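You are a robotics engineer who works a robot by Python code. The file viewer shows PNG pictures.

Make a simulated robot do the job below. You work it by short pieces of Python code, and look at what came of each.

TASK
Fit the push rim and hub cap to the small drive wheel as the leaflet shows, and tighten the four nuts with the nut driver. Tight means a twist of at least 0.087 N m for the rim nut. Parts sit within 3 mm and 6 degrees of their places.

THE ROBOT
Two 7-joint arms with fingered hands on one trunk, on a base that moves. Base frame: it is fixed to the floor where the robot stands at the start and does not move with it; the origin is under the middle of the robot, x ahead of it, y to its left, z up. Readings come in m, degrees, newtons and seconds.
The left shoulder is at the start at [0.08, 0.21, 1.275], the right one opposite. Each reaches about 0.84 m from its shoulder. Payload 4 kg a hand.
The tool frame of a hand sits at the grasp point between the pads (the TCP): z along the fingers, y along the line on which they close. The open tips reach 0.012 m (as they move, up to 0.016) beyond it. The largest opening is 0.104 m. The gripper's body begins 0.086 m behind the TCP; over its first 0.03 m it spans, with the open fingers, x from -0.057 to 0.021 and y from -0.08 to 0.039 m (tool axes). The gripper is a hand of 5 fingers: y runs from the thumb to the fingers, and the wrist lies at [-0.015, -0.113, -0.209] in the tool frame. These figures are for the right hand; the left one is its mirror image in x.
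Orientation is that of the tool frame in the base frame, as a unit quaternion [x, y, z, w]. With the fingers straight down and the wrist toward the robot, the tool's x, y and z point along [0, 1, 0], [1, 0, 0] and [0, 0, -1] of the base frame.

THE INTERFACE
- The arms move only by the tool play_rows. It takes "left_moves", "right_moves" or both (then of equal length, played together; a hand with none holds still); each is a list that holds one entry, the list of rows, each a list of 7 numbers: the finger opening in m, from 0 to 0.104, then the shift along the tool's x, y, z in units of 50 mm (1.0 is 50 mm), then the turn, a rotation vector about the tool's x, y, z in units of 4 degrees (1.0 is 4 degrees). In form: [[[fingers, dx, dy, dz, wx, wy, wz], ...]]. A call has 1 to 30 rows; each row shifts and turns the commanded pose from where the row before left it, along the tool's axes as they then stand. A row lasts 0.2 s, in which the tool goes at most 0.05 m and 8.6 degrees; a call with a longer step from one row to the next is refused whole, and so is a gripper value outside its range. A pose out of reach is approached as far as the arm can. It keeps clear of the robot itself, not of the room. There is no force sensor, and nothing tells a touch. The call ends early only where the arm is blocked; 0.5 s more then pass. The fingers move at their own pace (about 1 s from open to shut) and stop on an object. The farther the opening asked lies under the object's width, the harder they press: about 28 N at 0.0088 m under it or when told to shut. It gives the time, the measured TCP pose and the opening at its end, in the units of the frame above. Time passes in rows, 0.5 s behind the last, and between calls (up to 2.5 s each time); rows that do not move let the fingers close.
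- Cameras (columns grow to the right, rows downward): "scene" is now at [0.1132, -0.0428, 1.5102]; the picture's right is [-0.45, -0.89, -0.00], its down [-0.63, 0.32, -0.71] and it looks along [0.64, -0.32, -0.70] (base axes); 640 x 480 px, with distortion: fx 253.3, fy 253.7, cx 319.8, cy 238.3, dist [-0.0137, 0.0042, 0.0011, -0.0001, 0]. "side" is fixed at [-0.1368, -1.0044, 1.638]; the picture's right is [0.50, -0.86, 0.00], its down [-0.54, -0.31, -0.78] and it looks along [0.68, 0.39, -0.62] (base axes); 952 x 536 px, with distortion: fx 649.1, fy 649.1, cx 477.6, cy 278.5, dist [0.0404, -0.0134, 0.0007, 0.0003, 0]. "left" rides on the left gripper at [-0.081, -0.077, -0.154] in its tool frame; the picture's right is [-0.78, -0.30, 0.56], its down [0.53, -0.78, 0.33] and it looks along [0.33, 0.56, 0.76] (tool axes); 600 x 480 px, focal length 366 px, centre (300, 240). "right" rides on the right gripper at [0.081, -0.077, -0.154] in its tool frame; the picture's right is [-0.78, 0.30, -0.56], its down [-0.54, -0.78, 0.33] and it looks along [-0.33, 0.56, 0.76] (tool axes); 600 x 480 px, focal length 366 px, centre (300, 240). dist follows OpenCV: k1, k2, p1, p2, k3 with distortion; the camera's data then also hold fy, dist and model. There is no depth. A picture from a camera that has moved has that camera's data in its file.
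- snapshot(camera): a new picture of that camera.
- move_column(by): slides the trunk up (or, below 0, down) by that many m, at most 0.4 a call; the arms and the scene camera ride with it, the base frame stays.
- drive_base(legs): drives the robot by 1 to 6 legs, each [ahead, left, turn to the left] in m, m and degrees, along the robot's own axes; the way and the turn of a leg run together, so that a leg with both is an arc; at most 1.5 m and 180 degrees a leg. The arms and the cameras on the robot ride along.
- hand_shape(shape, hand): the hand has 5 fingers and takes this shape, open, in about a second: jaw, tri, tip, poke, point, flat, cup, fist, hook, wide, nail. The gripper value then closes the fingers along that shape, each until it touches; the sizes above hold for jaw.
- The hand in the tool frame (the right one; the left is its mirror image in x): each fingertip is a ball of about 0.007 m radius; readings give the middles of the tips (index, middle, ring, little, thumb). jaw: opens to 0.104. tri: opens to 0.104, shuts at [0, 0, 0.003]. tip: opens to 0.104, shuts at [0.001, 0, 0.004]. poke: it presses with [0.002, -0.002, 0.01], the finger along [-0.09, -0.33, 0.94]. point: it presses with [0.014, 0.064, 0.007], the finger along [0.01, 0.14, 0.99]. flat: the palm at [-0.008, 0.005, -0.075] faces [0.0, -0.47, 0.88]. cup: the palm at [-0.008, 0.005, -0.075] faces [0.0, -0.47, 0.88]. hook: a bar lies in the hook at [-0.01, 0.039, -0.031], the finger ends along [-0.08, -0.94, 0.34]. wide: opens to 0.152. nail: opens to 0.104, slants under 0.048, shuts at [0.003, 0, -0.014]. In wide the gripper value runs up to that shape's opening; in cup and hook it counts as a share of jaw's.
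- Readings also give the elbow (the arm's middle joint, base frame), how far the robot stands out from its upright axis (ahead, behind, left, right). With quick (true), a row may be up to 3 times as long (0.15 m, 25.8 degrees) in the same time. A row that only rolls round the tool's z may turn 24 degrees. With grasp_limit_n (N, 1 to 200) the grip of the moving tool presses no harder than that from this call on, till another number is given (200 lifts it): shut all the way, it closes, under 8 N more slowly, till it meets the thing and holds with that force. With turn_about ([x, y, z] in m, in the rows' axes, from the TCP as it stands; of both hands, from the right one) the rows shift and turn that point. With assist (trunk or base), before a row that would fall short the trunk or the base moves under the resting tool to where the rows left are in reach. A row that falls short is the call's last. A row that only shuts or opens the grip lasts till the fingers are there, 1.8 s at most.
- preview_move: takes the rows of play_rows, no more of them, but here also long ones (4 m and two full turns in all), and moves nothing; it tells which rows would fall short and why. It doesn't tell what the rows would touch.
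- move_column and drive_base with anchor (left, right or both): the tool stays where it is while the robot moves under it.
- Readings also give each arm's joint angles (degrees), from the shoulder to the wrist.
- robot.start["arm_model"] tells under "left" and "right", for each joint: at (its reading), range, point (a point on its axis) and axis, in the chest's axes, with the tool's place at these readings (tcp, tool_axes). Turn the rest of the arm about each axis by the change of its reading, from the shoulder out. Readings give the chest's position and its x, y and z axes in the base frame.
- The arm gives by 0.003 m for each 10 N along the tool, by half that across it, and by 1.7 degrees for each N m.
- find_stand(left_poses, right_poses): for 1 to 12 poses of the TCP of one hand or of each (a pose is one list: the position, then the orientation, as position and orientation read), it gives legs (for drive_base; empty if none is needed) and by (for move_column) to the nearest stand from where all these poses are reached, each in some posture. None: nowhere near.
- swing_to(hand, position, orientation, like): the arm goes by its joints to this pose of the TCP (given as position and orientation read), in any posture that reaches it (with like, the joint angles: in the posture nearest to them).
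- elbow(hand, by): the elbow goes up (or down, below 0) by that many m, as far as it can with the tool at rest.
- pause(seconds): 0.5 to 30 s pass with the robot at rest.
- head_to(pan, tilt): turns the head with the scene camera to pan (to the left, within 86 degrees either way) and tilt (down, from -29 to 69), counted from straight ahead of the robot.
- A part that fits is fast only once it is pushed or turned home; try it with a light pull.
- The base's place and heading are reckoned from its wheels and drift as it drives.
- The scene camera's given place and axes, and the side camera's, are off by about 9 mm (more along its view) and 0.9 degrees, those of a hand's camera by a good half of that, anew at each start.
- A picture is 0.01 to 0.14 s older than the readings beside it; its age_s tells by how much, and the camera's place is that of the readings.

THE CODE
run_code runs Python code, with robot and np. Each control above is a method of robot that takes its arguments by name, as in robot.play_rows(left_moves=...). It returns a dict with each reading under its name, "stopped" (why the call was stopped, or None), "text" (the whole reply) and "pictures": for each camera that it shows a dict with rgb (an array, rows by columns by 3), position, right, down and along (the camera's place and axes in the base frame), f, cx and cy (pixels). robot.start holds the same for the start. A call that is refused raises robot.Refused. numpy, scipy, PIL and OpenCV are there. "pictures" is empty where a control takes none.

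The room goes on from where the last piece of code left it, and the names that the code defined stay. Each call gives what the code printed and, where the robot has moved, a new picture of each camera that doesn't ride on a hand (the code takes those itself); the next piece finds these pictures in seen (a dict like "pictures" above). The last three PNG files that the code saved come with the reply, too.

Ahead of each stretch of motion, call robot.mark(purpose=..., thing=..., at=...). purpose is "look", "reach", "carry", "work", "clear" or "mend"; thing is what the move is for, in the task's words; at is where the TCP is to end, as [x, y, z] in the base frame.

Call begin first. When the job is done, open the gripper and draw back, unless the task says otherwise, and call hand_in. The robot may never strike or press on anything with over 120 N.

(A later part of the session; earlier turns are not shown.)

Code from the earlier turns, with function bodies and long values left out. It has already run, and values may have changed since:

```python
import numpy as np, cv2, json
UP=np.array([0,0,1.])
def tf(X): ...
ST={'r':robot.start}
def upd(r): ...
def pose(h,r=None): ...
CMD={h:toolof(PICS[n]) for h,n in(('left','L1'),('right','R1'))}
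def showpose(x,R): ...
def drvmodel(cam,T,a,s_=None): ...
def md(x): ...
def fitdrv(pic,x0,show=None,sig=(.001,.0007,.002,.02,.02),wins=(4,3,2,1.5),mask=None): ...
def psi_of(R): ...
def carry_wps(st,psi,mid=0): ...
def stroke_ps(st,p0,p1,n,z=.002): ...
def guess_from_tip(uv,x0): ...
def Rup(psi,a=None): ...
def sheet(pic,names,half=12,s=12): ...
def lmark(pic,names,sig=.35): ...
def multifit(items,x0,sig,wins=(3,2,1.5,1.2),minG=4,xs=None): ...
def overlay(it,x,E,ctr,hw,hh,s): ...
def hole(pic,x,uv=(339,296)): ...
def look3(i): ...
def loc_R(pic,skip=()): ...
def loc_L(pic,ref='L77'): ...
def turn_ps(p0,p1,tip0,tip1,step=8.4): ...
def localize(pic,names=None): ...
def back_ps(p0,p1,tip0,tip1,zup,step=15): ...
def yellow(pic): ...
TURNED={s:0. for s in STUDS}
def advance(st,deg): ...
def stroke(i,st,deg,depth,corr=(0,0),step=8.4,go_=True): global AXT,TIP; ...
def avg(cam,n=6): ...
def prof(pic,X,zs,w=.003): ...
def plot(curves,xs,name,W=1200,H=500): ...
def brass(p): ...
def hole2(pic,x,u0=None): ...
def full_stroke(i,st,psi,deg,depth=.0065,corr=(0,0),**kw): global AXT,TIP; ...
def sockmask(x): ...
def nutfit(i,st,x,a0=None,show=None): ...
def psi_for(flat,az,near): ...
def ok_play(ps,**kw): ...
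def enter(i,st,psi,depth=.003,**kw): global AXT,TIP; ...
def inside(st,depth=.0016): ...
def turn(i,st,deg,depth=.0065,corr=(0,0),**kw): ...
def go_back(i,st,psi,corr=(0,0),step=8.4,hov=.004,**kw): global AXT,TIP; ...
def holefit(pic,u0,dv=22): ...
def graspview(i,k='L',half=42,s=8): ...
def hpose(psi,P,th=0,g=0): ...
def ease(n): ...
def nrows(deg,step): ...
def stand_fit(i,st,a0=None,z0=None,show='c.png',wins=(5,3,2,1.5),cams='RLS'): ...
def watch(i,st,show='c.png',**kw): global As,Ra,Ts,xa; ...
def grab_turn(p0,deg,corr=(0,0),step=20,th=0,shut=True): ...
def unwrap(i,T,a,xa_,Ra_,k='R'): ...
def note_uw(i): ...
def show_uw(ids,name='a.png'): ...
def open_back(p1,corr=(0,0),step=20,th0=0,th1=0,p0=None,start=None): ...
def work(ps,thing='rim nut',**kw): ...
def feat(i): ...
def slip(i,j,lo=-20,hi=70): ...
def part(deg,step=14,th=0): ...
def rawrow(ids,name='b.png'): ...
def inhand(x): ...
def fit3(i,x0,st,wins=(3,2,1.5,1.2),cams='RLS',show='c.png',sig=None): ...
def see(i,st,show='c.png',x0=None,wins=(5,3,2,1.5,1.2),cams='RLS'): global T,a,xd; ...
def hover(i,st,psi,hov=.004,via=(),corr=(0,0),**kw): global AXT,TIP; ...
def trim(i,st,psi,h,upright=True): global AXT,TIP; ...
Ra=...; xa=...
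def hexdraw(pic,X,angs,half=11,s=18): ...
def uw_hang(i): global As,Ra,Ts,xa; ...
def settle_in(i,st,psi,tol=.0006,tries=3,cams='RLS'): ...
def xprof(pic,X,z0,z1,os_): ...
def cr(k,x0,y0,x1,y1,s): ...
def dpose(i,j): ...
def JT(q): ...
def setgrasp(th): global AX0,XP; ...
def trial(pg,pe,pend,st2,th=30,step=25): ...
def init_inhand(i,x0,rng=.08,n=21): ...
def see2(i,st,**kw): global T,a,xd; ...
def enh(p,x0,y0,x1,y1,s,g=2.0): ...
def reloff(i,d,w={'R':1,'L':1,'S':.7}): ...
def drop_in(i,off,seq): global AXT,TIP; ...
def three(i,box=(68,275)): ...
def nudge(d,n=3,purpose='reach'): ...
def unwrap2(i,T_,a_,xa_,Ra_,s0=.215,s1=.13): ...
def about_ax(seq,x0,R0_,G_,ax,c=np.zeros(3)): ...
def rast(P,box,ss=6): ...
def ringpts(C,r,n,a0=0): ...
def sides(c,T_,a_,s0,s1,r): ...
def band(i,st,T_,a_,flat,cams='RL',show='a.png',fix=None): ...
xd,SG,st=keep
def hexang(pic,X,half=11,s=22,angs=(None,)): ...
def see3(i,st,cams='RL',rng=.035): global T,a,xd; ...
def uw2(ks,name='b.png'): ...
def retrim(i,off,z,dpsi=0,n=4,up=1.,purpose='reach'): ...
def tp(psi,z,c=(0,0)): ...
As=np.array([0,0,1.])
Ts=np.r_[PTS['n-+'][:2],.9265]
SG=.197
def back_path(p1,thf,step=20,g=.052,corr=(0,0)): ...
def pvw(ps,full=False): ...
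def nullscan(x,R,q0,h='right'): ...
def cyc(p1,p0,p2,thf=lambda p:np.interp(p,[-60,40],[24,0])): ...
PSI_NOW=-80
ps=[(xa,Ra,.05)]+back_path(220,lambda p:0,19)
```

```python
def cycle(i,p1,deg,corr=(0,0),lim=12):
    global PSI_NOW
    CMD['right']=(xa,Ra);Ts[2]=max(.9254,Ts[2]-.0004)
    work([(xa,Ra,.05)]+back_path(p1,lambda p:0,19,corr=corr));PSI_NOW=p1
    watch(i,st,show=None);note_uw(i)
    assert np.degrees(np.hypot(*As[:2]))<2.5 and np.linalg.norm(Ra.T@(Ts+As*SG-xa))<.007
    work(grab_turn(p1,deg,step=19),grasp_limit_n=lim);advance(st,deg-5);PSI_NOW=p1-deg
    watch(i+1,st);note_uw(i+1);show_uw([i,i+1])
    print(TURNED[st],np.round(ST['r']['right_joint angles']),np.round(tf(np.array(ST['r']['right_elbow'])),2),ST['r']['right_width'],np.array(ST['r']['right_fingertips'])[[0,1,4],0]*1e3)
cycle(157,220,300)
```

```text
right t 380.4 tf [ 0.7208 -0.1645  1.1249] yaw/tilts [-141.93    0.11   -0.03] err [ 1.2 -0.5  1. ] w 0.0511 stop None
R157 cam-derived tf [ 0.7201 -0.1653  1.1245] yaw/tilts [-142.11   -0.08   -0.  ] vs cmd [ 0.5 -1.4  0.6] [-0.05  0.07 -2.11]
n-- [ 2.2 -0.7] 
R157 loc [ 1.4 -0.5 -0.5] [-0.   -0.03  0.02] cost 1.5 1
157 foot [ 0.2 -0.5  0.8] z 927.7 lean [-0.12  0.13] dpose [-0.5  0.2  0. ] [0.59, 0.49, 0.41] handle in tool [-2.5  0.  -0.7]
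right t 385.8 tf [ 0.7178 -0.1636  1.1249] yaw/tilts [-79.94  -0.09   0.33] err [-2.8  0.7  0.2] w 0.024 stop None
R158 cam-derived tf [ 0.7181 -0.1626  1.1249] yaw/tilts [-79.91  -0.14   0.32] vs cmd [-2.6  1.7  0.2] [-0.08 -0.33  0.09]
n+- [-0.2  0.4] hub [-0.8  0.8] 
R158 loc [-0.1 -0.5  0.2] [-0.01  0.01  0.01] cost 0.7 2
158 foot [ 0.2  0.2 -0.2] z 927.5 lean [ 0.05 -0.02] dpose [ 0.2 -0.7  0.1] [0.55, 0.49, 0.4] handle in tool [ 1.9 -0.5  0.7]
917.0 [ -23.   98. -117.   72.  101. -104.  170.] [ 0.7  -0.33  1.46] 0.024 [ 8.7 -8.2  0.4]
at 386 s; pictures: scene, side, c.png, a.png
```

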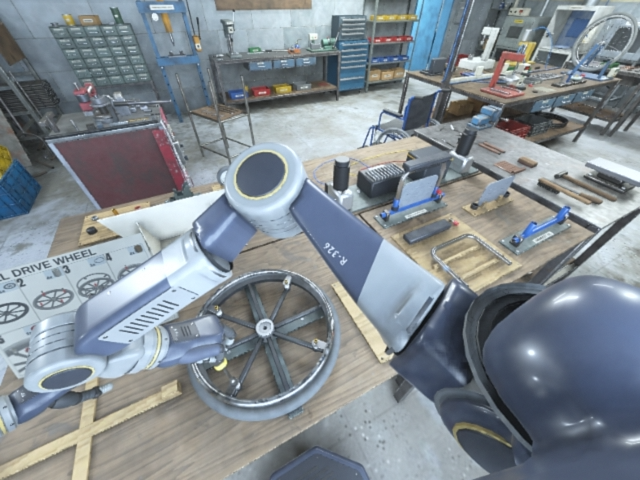

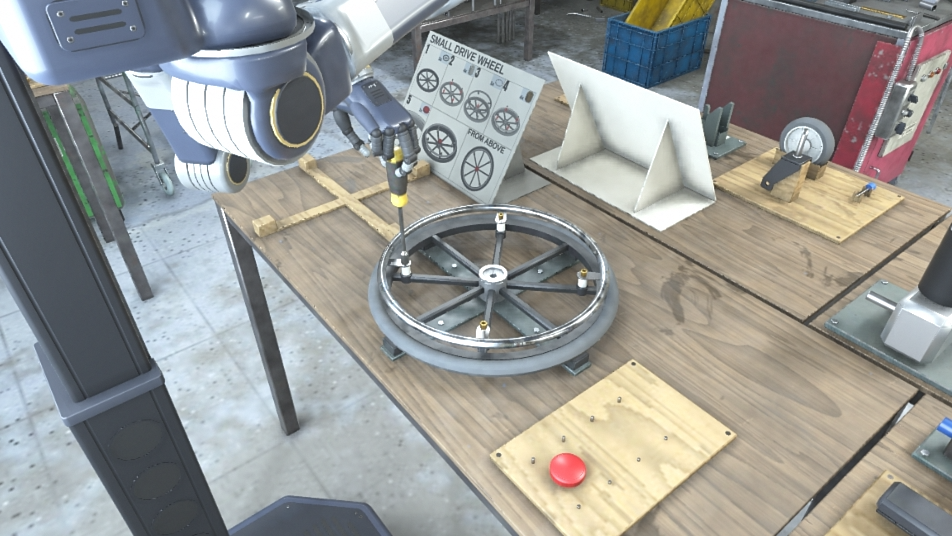

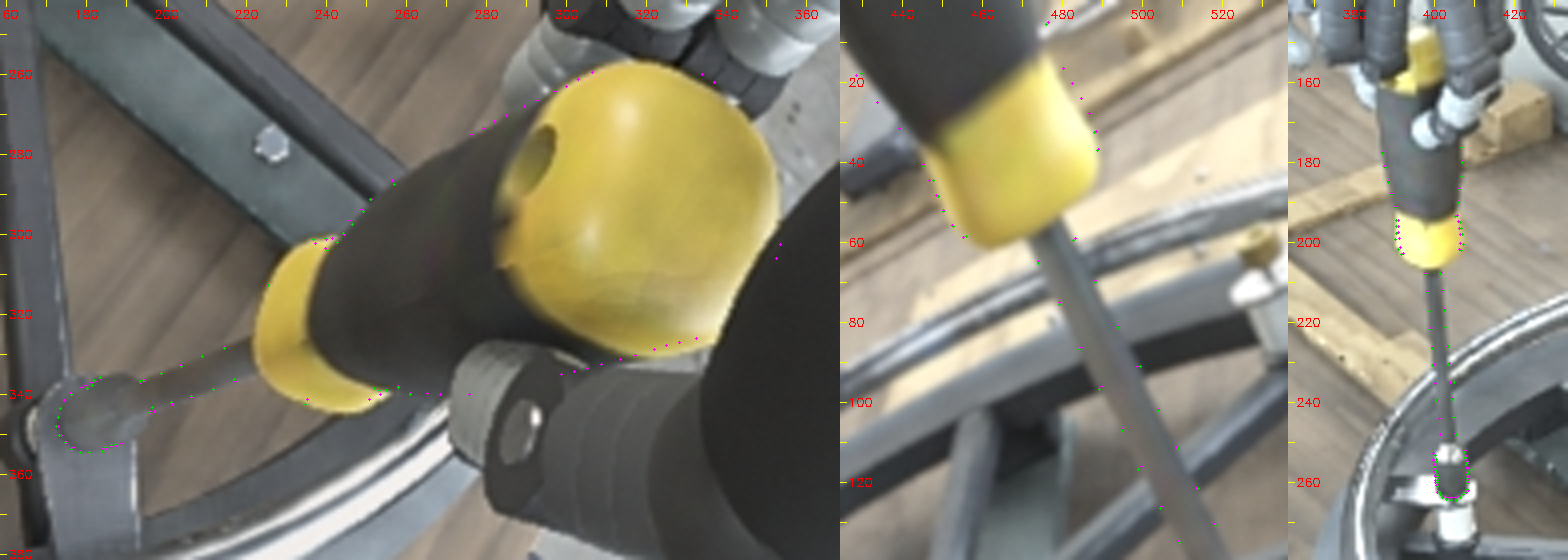

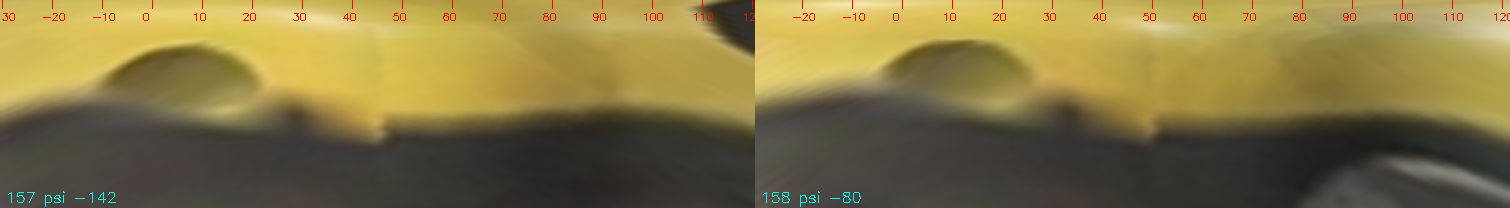

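```python
cycle(159,215,295)
```

```text
right t 389.5 tf [ 0.7194 -0.163   1.1247] yaw/tilts [68.19 -0.34  0.46] err [-0.3  0.8  0.6] w 0.0513 stop None
Traceback (most recent call last):
  File "code248", line 1, in <module>
    cycle(159,215,295)
    ~~~~~^^^^^^^^^^^^^
  File "code247", line 4, in cycle
    work([(xa,Ra,.05)]+back_path(p1,lambda p:0,19,corr=corr));PSI_NOW=p1
    ~~~~^^^^^^^^^^^^^^^^^^^^^^^^^^^^^^^^^^^^^^^^^^^^^^^^^^^^^
  File "code157", line 24, in work
    robot.mark(purpose='work',thing=thing,at=ps[-1][0].tolist());return ok_play(ps,quick=True,**kw)
                                                                        ~~~~~~~^^^^^^^^^^^^^^^^^^^^
  File "code147", line 3, in ok_play
    r=play({'right':ps},**kw);assert not r['stopped'] and 'out of reach' not in r['text'],r['text'];return r
                                     ^^^^^^^^^^^^^^^^^^^^^^^^^^^^^^^^^^^^^^^^^^^^^^^^^^^^
AssertionError: t: 389.5
left_position: [0.7647, -0.2376, 1.0483]
left_orientation: [0.966, 0.057, 0.014, 0.252]
left_width: 0.0351
left_shape: jaw
left_fingertips: [[-0.0062, 0.0255, 0.0035], [0.0109, 0.024, 0.0036], [0.0268, 0.0245, -0.0004], [0.0426, 0.0282, -0.0119], [0.0001, -0.025, 0.0032]]
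left_joint angles: [36.6, 21.2, 3.0, 76.4, 66.2, -104.2, -87.9]
left_elbow: [0.475, -0.1298, 1.1173]
right_position: [0.6168, -0.4046, 1.1247]
right_orientation: [0.361, 0.933, 0.003, -0.004]
right_width: 0.0513
right_shape: tri
right_fingertips: [[0.0095, 0.0331, 0.0038], [-0.0092, 0.0331, 0.004], [-0.0247, -0.0066, -0.0561], [-0.0365, -0.0081, -0.0621], [0.0001, -0.0336, 0.003]]
right_joint angles: [10.4, 114.4, -129.1, 107.8, 71.2, -13.8, 46.3]
right_elbow: [0.4618, -0.6997, 1.5409]
right hand out of reach, approached as far as the arm can: row 11 (row 11: the arm would meet the robot's body; short by 0.001 m and 18.0 degrees)
right joints allow a turn about the tool's z of: [150.0, 0.0]
trunk travel left (down, up): [-0.78, 0.06]
robot x, y, heading: [0.2396, -0.3271, -20.7]
stands out: [0.519, 0.27, 0.509, 0.341]
chest position: [0.2421, -0.3237, 1.4058]
chest axes: [[0.9359, -0.3524, -0.0025], [0.3524, 0.9359, -0.0005], [0.0025, -0.0004, 1.0]]
head pan, tilt: [-26.5, 44.7]
at 390 s; pictures: scene, side
```

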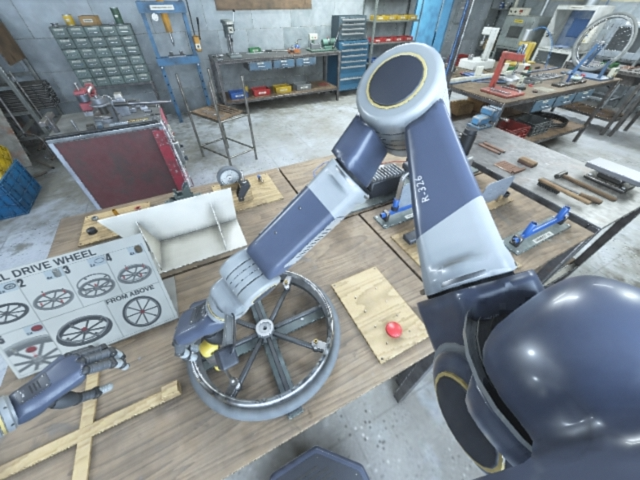

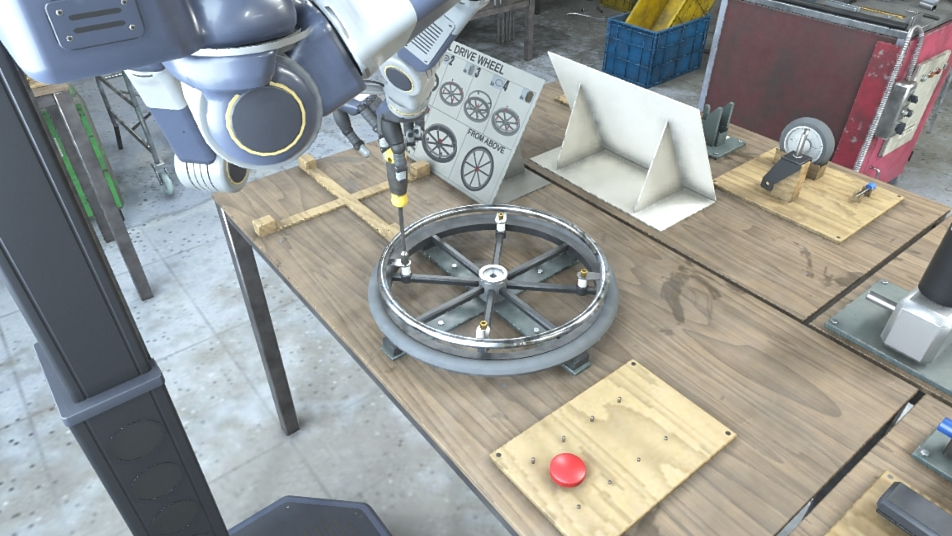

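```python
x_,R_=pose('right');q,el,o=nullscan(x_,R_,ST['r']['right_joint angles'])
for L in o: print([(np.round(l[1],2).tolist()) for l in L[::5]],np.round(L[-1][0]) if L else None)
robot.mark(purpose='mend',thing='rim nut',at=x_.tolist())
r=upd(robot.elbow(hand='right',by=-.2));print(tf(np.array(r['right_elbow'])),r['right_joint angles'],showpose(*pose('right')))
watch(159,st);CMD['right']=(xa,Ra);PSI_NOW=68
print(pvw(back_path(215,lambda p:0,19)))
def cyc2(p1,p0,p2,step=25):
    Pg=Ts+UP*SG;seq=[];p=PSI_NOW
    for t in (p1,p0,p2):
        n=int(np.ceil(abs(t-p)/step));seq+=list(np.linspace(p,t,n+1)[1:]);p=t
    return [hpose(p,Pg,0,.052) for p in seq[:30]]
print(pvw(cyc2(215,-80,150)))
```

```text
[[0.68, -0.48, 1.55], [0.67, -0.46, 1.57], [0.66, -0.45, 1.58], [0.66, -0.44, 1.58], [0.66, -0.44, 1.58], [0.66, -0.44, 1.59]] [  -1.  124. -146.  108.  -21.   -3.  149.]
[[0.68, -0.5, 1.53], [0.69, -0.54, 1.47], [0.68, -0.57, 1.4], [0.66, -0.57, 1.32], [0.64, -0.56, 1.25], [0.6, -0.52, 1.19], [0.57, -0.48, 1.15], [0.54, -0.44, 1.13], [0.52, -0.41, 1.13], [0.51, -0.38, 1.12], [0.49, -0.35, 1.12], [0.47, -0.32, 1.13]] [ -68.   32.   49.  108.    5. -104.  -48.]
[ 0.6716 -0.5758  1.3379] [25.7, 77.1, -96.2, 107.9, 64.7, -52.5, 19.0] tf [ 0.7196 -0.163   1.1252] yaw/tilts [68.05 -0.23  0.23]
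R159 cam-derived tf [ 0.7192 -0.1623  1.1251] yaw/tilts [67.98 -0.22  0.26] vs cmd [-0.6  1.5  1. ] [  -0.09    0.44 -147.02]

159 foot [ 0.1 -0.2 -0.1] z 927.0 lean [ 0.09 -0.05] dpose [ 0.3 -2.   0.3] [0.52, 0.5, 0.42] handle in tool [-0.4  0.9  1.4]
every row is in reach
every row is in reach
at 391 s; pictures: scene, side, c.png
```

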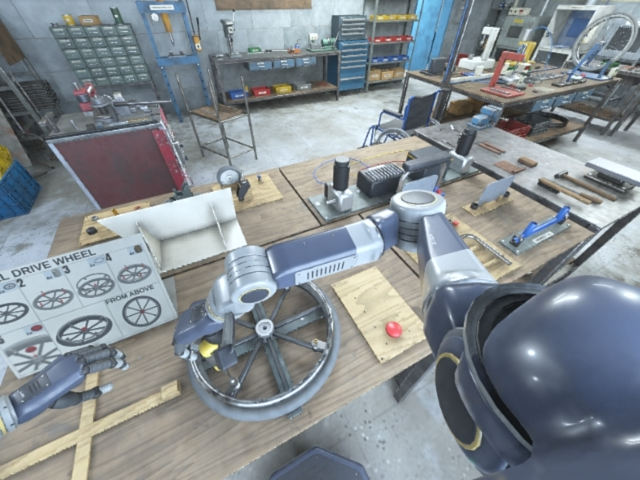

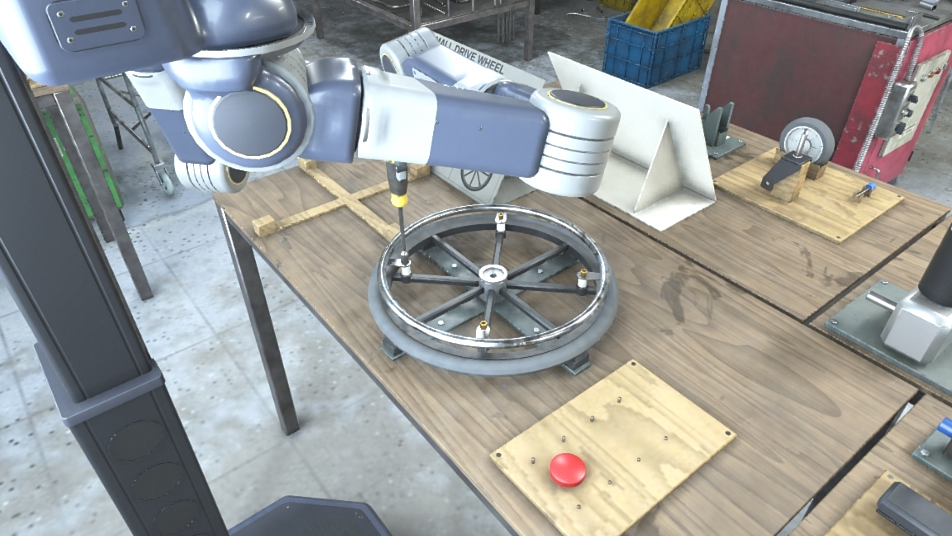

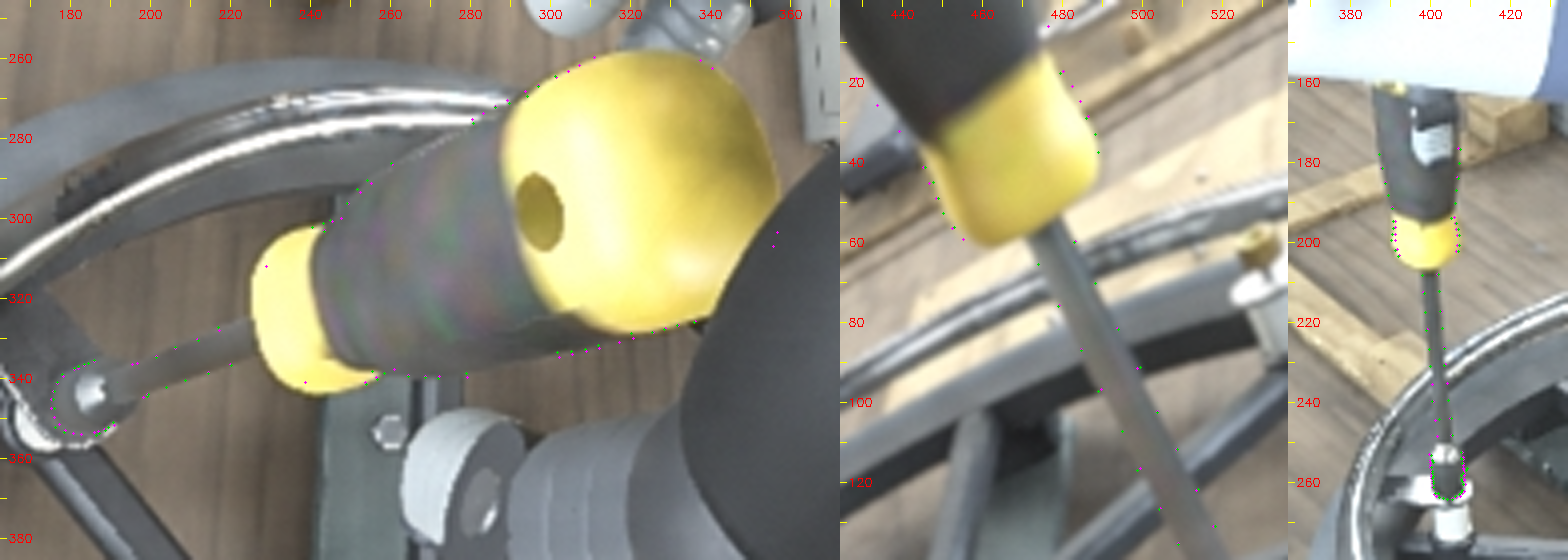

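```python
def cycle(i,p1,deg,corr=(0,0),lim=12,opened=False):
    global PSI_NOW
    CMD['right']=(xa,Ra);Ts[2]=max(.9254,Ts[2]-.0004)
    work(([] if opened else [(xa,Ra,.05)])+back_path(p1,lambda p:0,19,corr=corr));PSI_NOW=p1
    watch(i,st,show=None);note_uw(i)
    assert np.degrees(np.hypot(*As[:2]))<2.5 and np.linalg.norm(Ra.T@(Ts+As*SG-xa))<.007
    work(grab_turn(p1,deg,step=19),grasp_limit_n=lim);advance(st,deg-5);PSI_NOW=p1-deg
    watch(i+1,st);note_uw(i+1);show_uw([i,i+1])
    print(TURNED[st],np.round(ST['r']['right_joint angles']),np.round(tf(np.array(ST['r']['right_elbow'])),2),ST['r']['right_width'],np.array(ST['r']['right_fingertips'])[[0,1,4],0]*1e3)
cycle(160,205,285,opened=True)
```

```text
right t 393.4 tf [ 0.7202 -0.1611  1.1229] yaw/tilts [-154.88   -0.15   -0.06] err [ 0.7  3.  -0.7] w 0.0513 stop None
R160 cam-derived tf [ 0.7216 -0.1612  1.1225] yaw/tilts [-154.84   -0.18   -0.07] vs cmd [ 2.1  2.9 -1.1] [-0.02  0.2   0.16]
n-- [1.4 1.2] 
R160 loc [ 0.1 -1.   0.4] [-0.02  0.    0.01] cost 0.7 1
160 foot [ 0.1 -0.2  0.4] z 926.9 lean [0.19 0.13] dpose [ 0.4  0.3 -0.3] [0.49, 0.51, 0.43] handle in tool [ 0.1  2.2 -1.4]
right t 398.8 tf [ 0.7189 -0.1634  1.1247] yaw/tilts [-80.41  -0.28   0.16] err [-1.6  0.6  0.8] w 0.0224 stop None
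R161 cam-derived tf [ 0.719  -0.1653  1.1247] yaw/tilts [-80.11  -0.22   0.11] vs cmd [-1.6 -1.3  0.8] [-0.2  -0.15 -0.11]
n+- [ 1.2 -0.6] hub [ 0.7 -0.4] 
R161 loc [ 0.5  0.5 -0.6] [ 0.02 -0.01  0.02] cost 0.9 2
161 foot [ 0.2 -0.1  0.4] z 927.3 lean [ 0.06 -0.4 ] dpose [-0.1 -0.1 -0. ] [0.53, 0.52, 0.36] handle in tool [ 1.   0.1 -0.2]
1197.0 [ -20.   88. -102.   72.   86. -114.  171.] [ 0.71 -0.35  1.4 ] 0.0224 [ 9.2 -7.9  1. ]
at 399 s; pictures: scene, side, c.png, a.png
```

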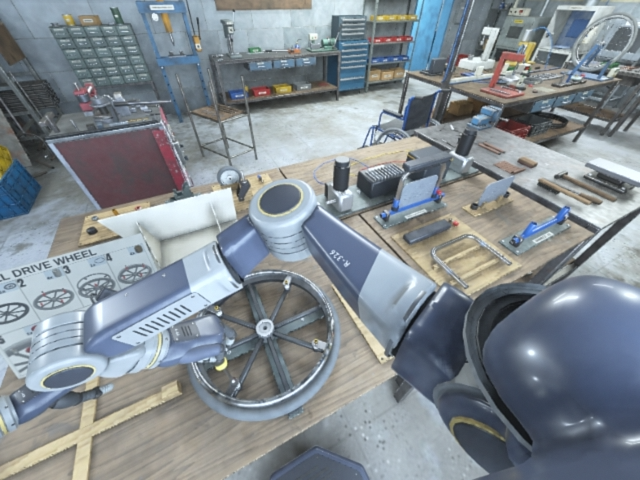

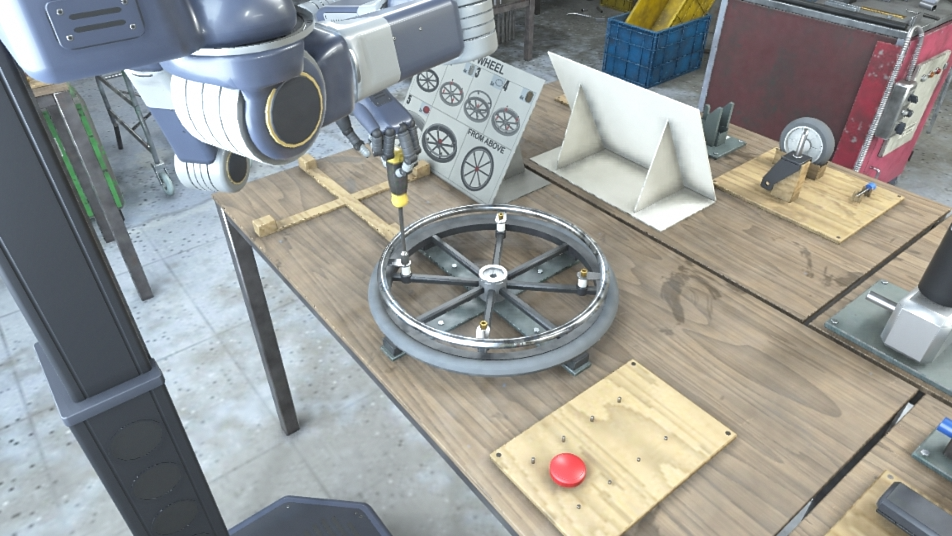

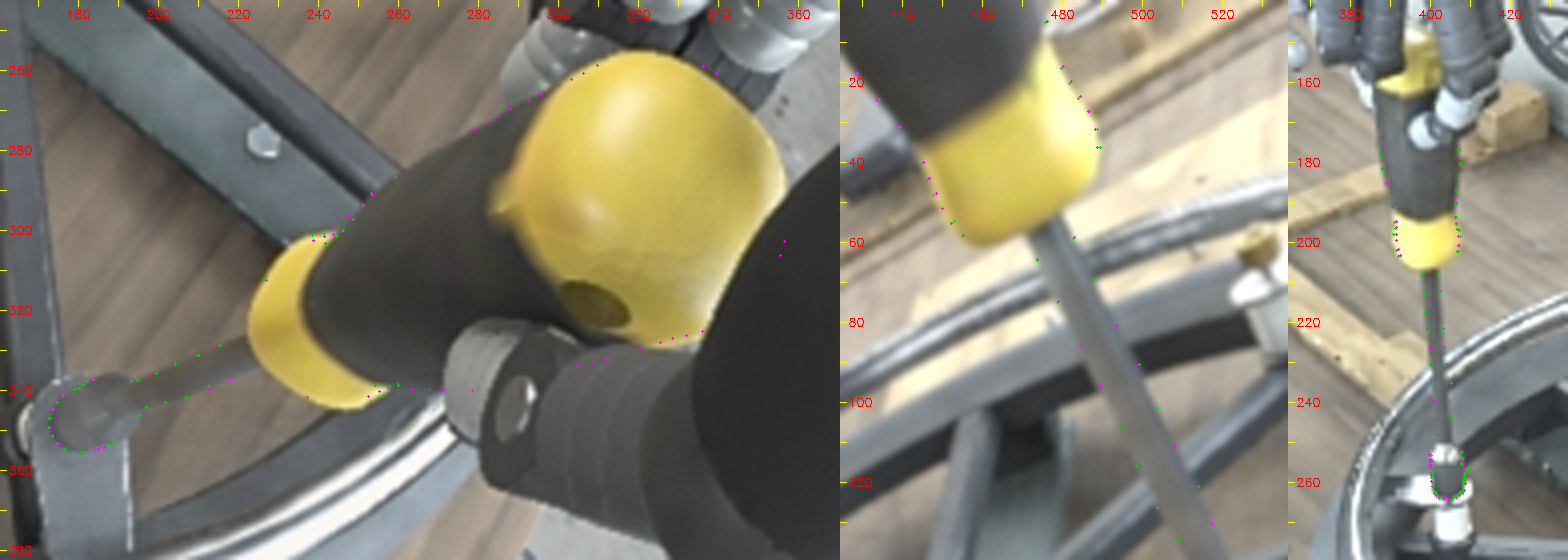

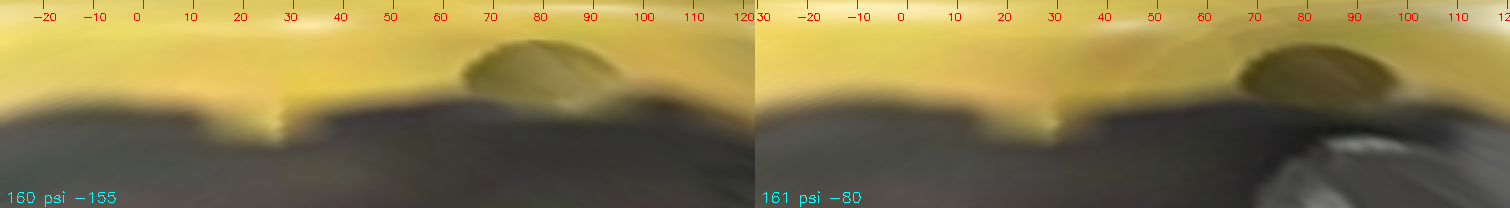

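```python
cycle(162,205,170,lim=18)
```

```text
right t 402.4 tf [ 0.7202 -0.1632  1.126 ] yaw/tilts [68.15 -0.23 -0.23] err [0.6 0.8 2.1] w 0.0515 stop None
Traceback (most recent call last):
  File "code251", line 1, in <module>
    cycle(162,205,170,lim=18)
    ~~~~~^^^^^^^^^^^^^^^^^^^^
  File "code250", line 4, in cycle
    work(([] if opened else [(xa,Ra,.05)])+back_path(p1,lambda p:0,19,corr=corr));PSI_NOW=p1
    ~~~~^^^^^^^^^^^^^^^^^^^^^^^^^^^^^^^^^^^^^^^^^^^^^^^^^^^^^^^^^^^^^^^^^^^^^^^^^
  File "code157", line 24, in work
    robot.mark(purpose='work',thing=thing,at=ps[-1][0].tolist());return ok_play(ps,quick=True,**kw)
                                                                        ~~~~~~~^^^^^^^^^^^^^^^^^^^^
  File "code147", line 3, in ok_play
    r=play({'right':ps},**kw);assert not r['stopped'] and 'out of reach' not in r['text'],r['text'];return r
                                     ^^^^^^^^^^^^^^^^^^^^^^^^^^^^^^^^^^^^^^^^^^^^^^^^^^^^
AssertionError: t: 402.4
left_position: [0.7643, -0.2372, 1.0485]
left_orientation: [0.966, 0.057, 0.014, 0.252]
left_width: 0.0351
left_shape: jaw
left_fingertips: [[-0.0062, 0.0255, 0.0035], [0.0109, 0.024, 0.0036], [0.0268, 0.0245, -0.0004], [0.0426, 0.0282, -0.0119], [0.0001, -0.025, 0.0032]]
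left_joint angles: [36.5, 21.1, 3.2, 76.3, 66.1, -104.1, -88.1]
left_elbow: [0.4763, -0.1302, 1.1176]
right_position: [0.6174, -0.4051, 1.126]
right_orientation: [0.361, 0.932, 0.002, 0.002]
right_width: 0.0515
right_shape: tri
right_fingertips: [[0.0086, 0.0329, 0.0035], [-0.0087, 0.0331, 0.0045], [-0.0252, -0.0068, -0.0554], [-0.0362, -0.0082, -0.0626], [-0.0001, -0.0336, 0.0033]]
right_joint angles: [11.1, 113.5, -128.0, 108.3, 68.0, -15.1, 48.4]
right_elbow: [0.4589, -0.7053, 1.5386]
right hand out of reach, approached as far as the arm can: row 10 (row 10: the arm would meet the robot's body; short by 0.0 m and 4.0 degrees)
right joints allow a turn about the tool's z of: [150.0, 0.0]
trunk travel left (down, up): [-0.78, 0.06]
robot x, y, heading: [0.2396, -0.3271, -20.7]
stands out: [0.519, 0.27, 0.51, 0.344]
chest position: [0.2434, -0.3228, 1.4059]
chest axes: [[0.9359, -0.3524, -0.0022], [0.3524, 0.9359, -0.0013], [0.0026, 0.0005, 1.0]]
head pan, tilt: [-26.5, 44.7]
at 402 s; pictures: scene, side
```

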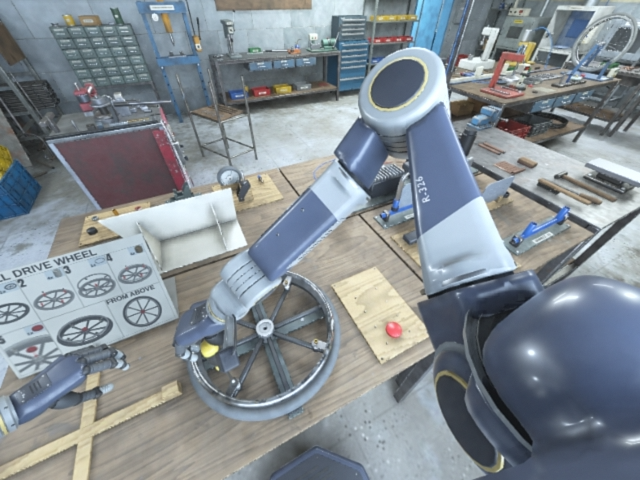

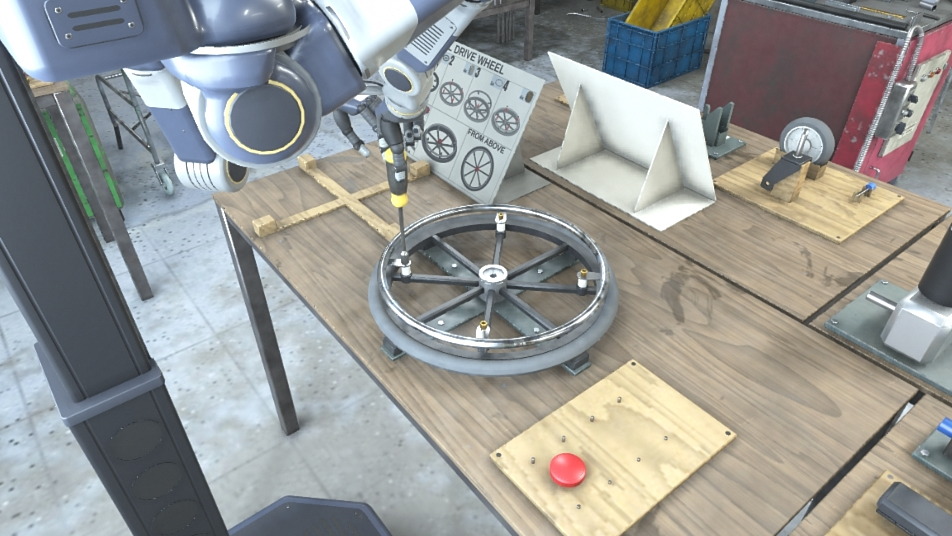

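```python
robot.mark(purpose='mend',thing='rim nut',at=pose('right')[0].tolist())
r=upd(robot.elbow(hand='right',by=-.33));print(tf(np.array(r['right_elbow'])),r['right_joint angles'],showpose(*pose('right')))
watch(162,st,show=None);PSI_NOW=68
cycle(163,190,170,lim=18,opened=True)
```

```text
[ 0.6167 -0.5391  1.2052] [23.6, 49.6, -75.3, 108.3, 50.8, -75.5, 3.4] tf [ 0.7195 -0.1623  1.1248] yaw/tilts [67.94 -0.34  0.  ]
R162 cam-derived tf [ 0.7188 -0.1616  1.1248] yaw/tilts [67.86 -0.34 -0.05] vs cmd [-0.7  2.4  0.9] [   0.34    0.27 -137.14]

162 foot [ 0.4 -0.3  0.2] z 927.1 lean [-0.23  0.85] dpose [0.7 0.9 0.5] [0.55, 0.56, 0.41] handle in tool [0.1 0.1 1.2]
right t 406.8 tf [ 0.7192 -0.1663  1.1228] yaw/tilts [-169.8    -0.3     0.17] err [-0.5 -2.2 -0.9] w 0.0515 stop None
R163 cam-derived tf [ 0.7184 -0.167   1.1232] yaw/tilts [-169.75   -0.26    0.28] vs cmd [-1.3 -2.9 -0.6] [-0.32  0.2   0.25]

163 foot [ 0.2 -0.6  0.8] z 927.6 lean [0.06 0.14] dpose [ 1.4  0.6 -0.6] [0.52, 0.52, 0.38] handle in tool [-3.  -0.9 -2.1]
right t 410.6 tf [ 0.7215 -0.1609  1.1257] yaw/tilts [19.77 -0.46  0.09] err [1.1 2.1 1.1] w 0.0239 stop None
R164 cam-derived tf [ 0.7209 -0.1622  1.1254] yaw/tilts [19.77 -0.32  0.  ] vs cmd [0.4 0.8 0.8] [ 0.11 -0.3  -0.23]

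164 foot [ 0.3  0.1 -0.5] z 927.1 lean [ 0.12 -0.09] dpose [-0.1  0.2 -0.2] [0.4, 0.48, 0.43] handle in tool [-1.2 -0.7  1.1]
1362.0 [ 12.  63. -89. 113.  29. -92.  74.] [ 0.68 -0.5   1.27] 0.0239 [ 9.  -9.2  0.4]
at 411 s; pictures: scene, side, c.png, a.png
```

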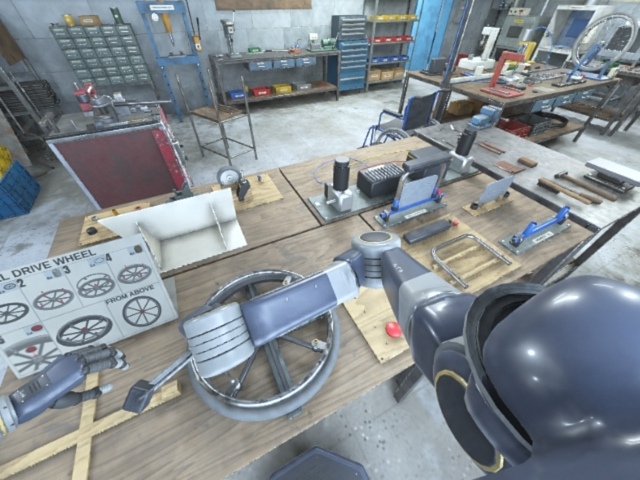

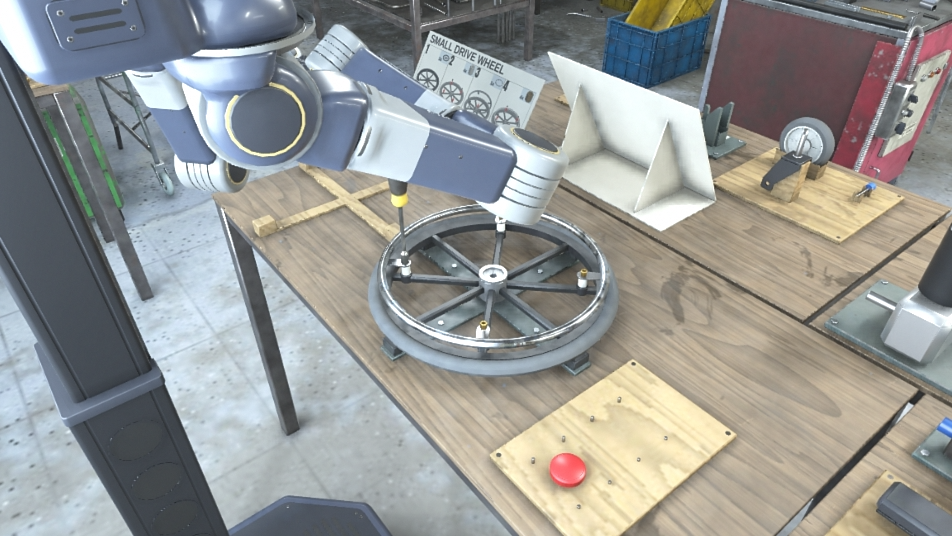

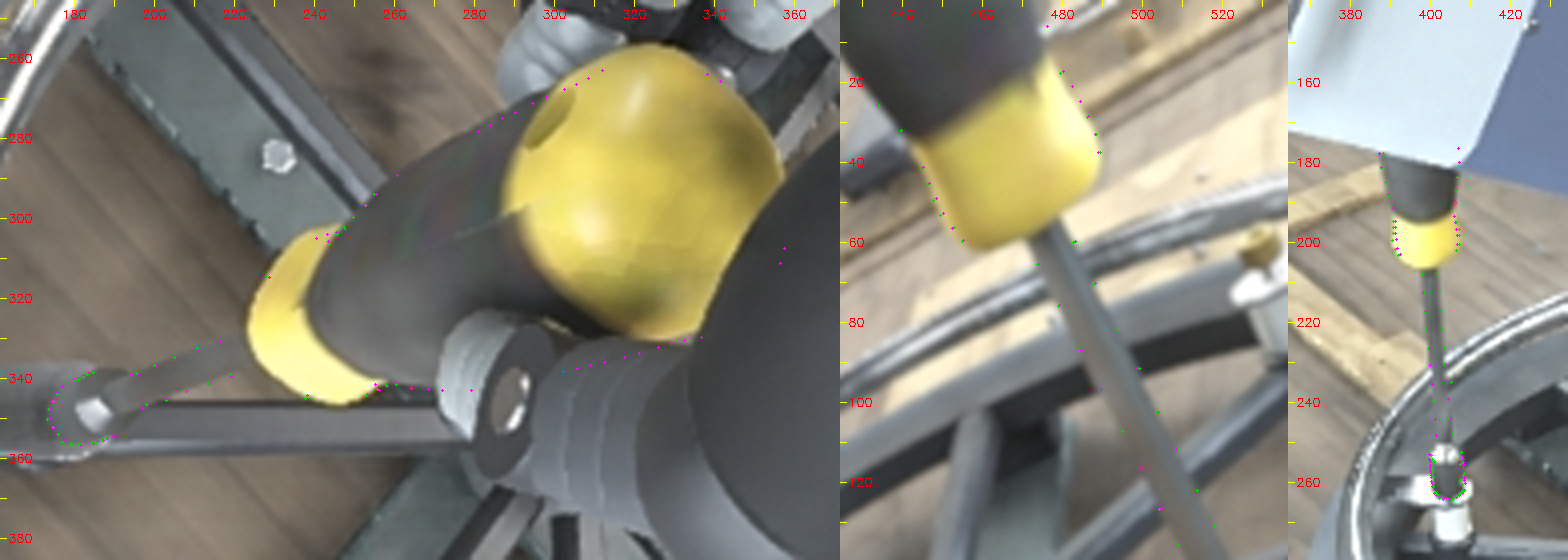

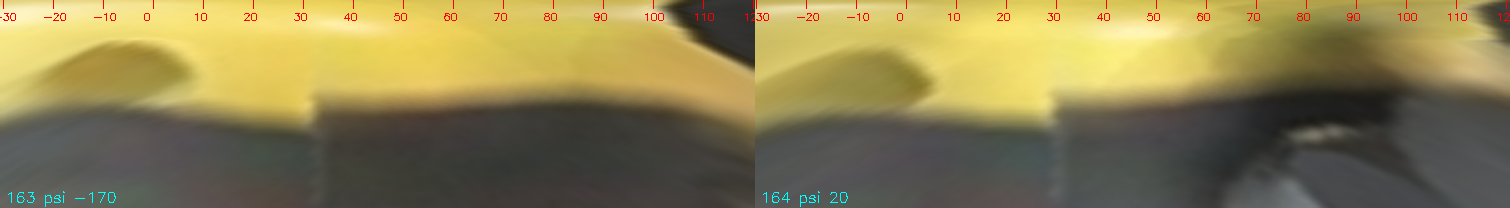

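```python
def more(i,deg,ref,lim=None):
    global PSI_NOW
    work(part(deg),**({} if lim is None else dict(grasp_limit_n=lim)));advance(st,deg);PSI_NOW-=deg
    watch(i,st,show=None);note_uw(i);show_uw([ref,i]);rawrow([ref,i])
    print(TURNED[st],np.round(ST['r']['right_joint angles']),np.round(tf(np.array(ST['r']['right_elbow'])),2),ST['r']['right_width'],np.array(ST['r']['right_fingertips'])[[0,1,4],0]*1e3)
more(165,65,164)
```

```text
right t 412.5 tf [ 0.721  -0.1635  1.1258] yaw/tilts [-45.49   0.16  -0.04] err [ 0.1 -0.4  0.6] w 0.024 stop None
R165 cam-derived tf [ 0.7201 -0.1625  1.1261] yaw/tilts [-45.73   0.11  -0.06] vs cmd [-0.8  0.5  0.9] [ 0.04  0.12 -0.5 ]
n++ [0.6 0.2] hub [ 0.4 -0. ] 
R165 loc [0.3 0.3 0. ] [ 0.01 -0.01  0.  ] cost 0.1 2
165 foot [ 0.2  0.1 -0.3] z 926.8 lean [-0.11 -0.14] dpose [ 0.1 -0.1 -0. ] [0.49, 0.53, 0.4] handle in tool [-1.4  0.5  2.3]
1427.0 [ -13.   81.  -95.   88.   60. -116.  144.] [ 0.71 -0.38  1.36] 0.024 [ 9.  -9.2  1. ]
at 412 s; pictures: scene, side, a.png, b.png
```

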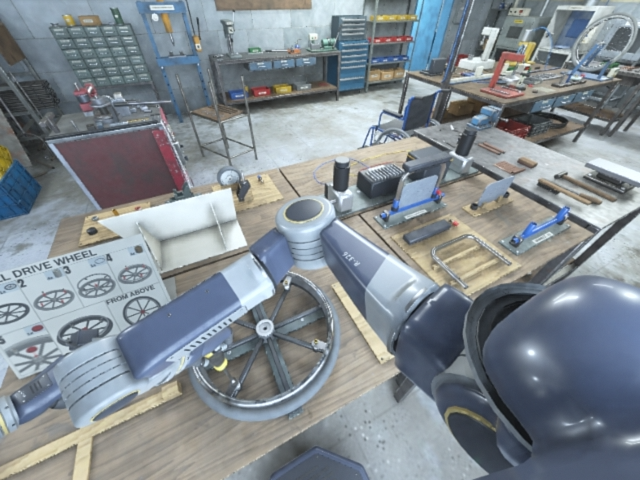

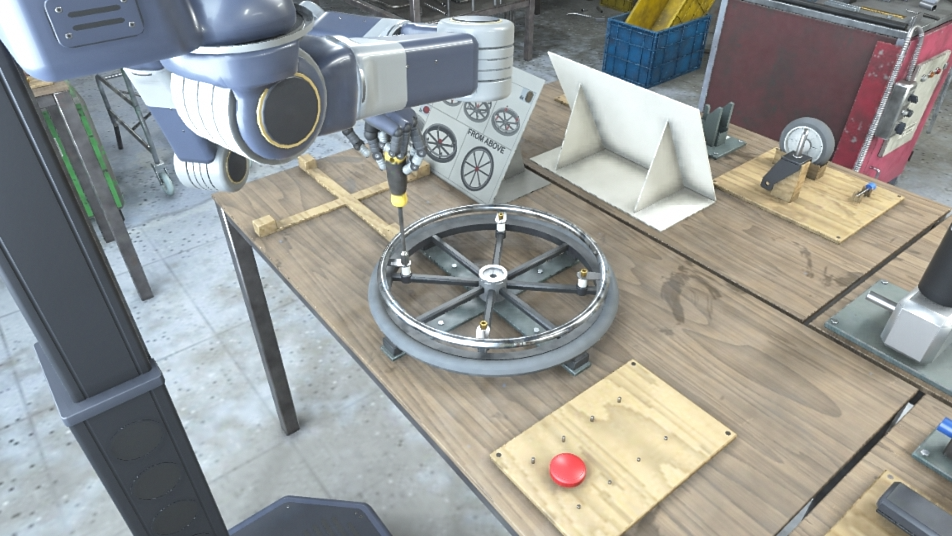

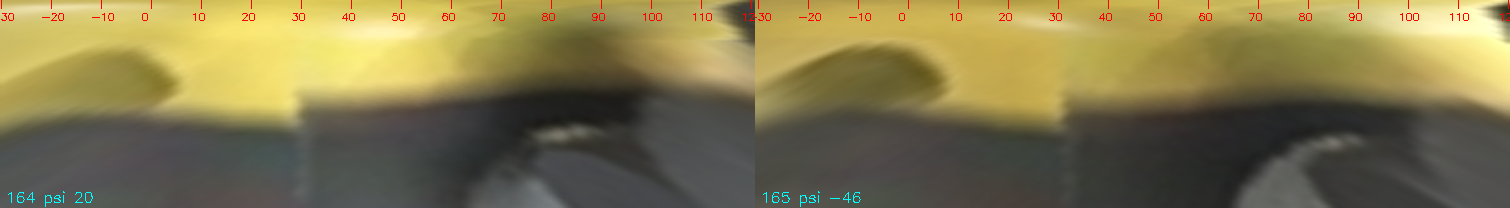

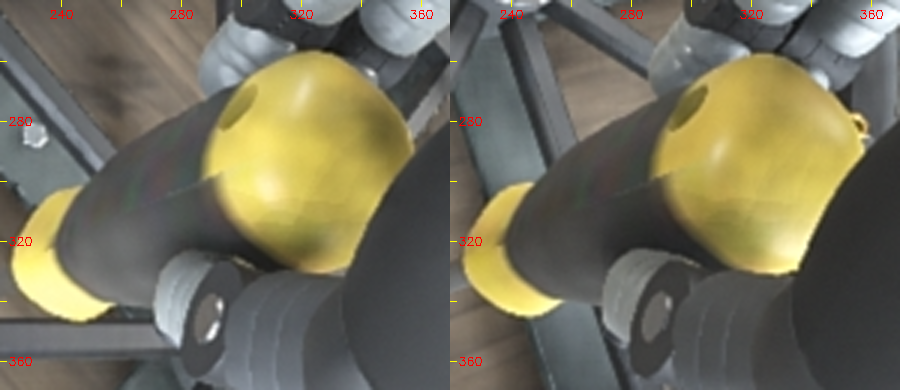

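```python
def swingback(p1,th1=0,split=45,zmax=1.47):
    global PSI_NOW
    CMD['right']=(xa,Ra);Ts[2]=max(.9254,Ts[2]-.0003);p0=PSI_NOW
    thf=lambda p:th1*np.clip((p-p0)/(p1-p0),0,1)
    ps=[(xa,Ra,.05)]+back_path(p1,thf,19);n=len(ps)-1;psis=p0+(p1-p0)*ease(n);k=int(np.searchsorted(psis,split))+1
    if split is None or not(3<k<len(ps)-3): work(ps)
    else:
        work(ps[:k]);el=tf(np.array(ST['r']['right_elbow']));print('elbow',np.round(el,2))
        if el[2]>zmax: upd(robot.elbow(hand='right',by=1.25-el[2]))
        work(ps[k:])
    PSI_NOW=p1
def regrip_turn(i,deg,lim):
    global PSI_NOW
    watch(i,st,show=None);note_uw(i)
    assert np.degrees(np.hypot(*As[:2]))<2.5 and np.linalg.norm(Ra.T@(Ts+As*SG-xa))<.007
    work(grab_turn(PSI_NOW,deg,step=19),grasp_limit_n=lim);advance(st,deg-3);PSI_NOW-=deg
    watch(i+1,st,show=None);note_uw(i+1);show_uw([i,i+1]);rawrow([i,i+1])
    print(TURNED[st],np.round(ST['r']['right_joint angles']),np.round(tf(np.array(ST['r']['right_elbow'])),2),ST['r']['right_width'],np.array(ST['r']['right_fingertips'])[[0,1,4],0]*1e3)
swingback(190);regrip_turn(166,80,20)
```

```text
right t 415.1 tf [ 0.7203 -0.162   1.1233] yaw/tilts [28.77  0.18 -0.19] err [ 0.2 -0.1 -1.2] w 0.0516 stop None
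elbow [ 0.71 -0.5   1.44]
right t 417.9 tf [ 0.7198 -0.1637  1.1218] yaw/tilts [-169.64   -0.17   -0.3 ] err [ 0.4 -0.  -1.7] w 0.052 stop None
R166 cam-derived tf [ 0.7197 -0.1646  1.1234] yaw/tilts [-169.6    -0.3    -0.26] vs cmd [ 0.3 -1.  -0.1] [0.2  0.34 0.4 ]

166 foot [ 0.4 -0.2  0.6] z 927.1 lean [-0.22 -0.16] dpose [ 2.1 -0.9 -1.3] [0.5, 0.54, 0.41] handle in tool [-2.  2. -2.]
right t 421.3 tf [ 0.7191 -0.1613  1.1247] yaw/tilts [110.04   0.11   0.04] err [-0.4  1.5  0.6] w 0.0212 stop None
R167 cam-derived tf [ 0.7178 -0.1622  1.124 ] yaw/tilts [109.96   0.07  -0.11] vs cmd [-1.7  0.6 -0.1] [-0.03 -0.12 -0.04]

167 foot [ 0.1 -0.2  0.6] z 927.7 lean [-0.44  0.28] dpose [ 1.  -0.1  0.3] [0.35, 0.47, 0.38] handle in tool [ 0.4  0.  -0.4]
1504.0 [  20.   87. -101.   90.  115.  -52.  -51.] [ 0.69 -0.55  1.39] 0.0212 [ 9.2 -9.2  0.2]
at 421 s; pictures: scene, side, a.png, b.png
```

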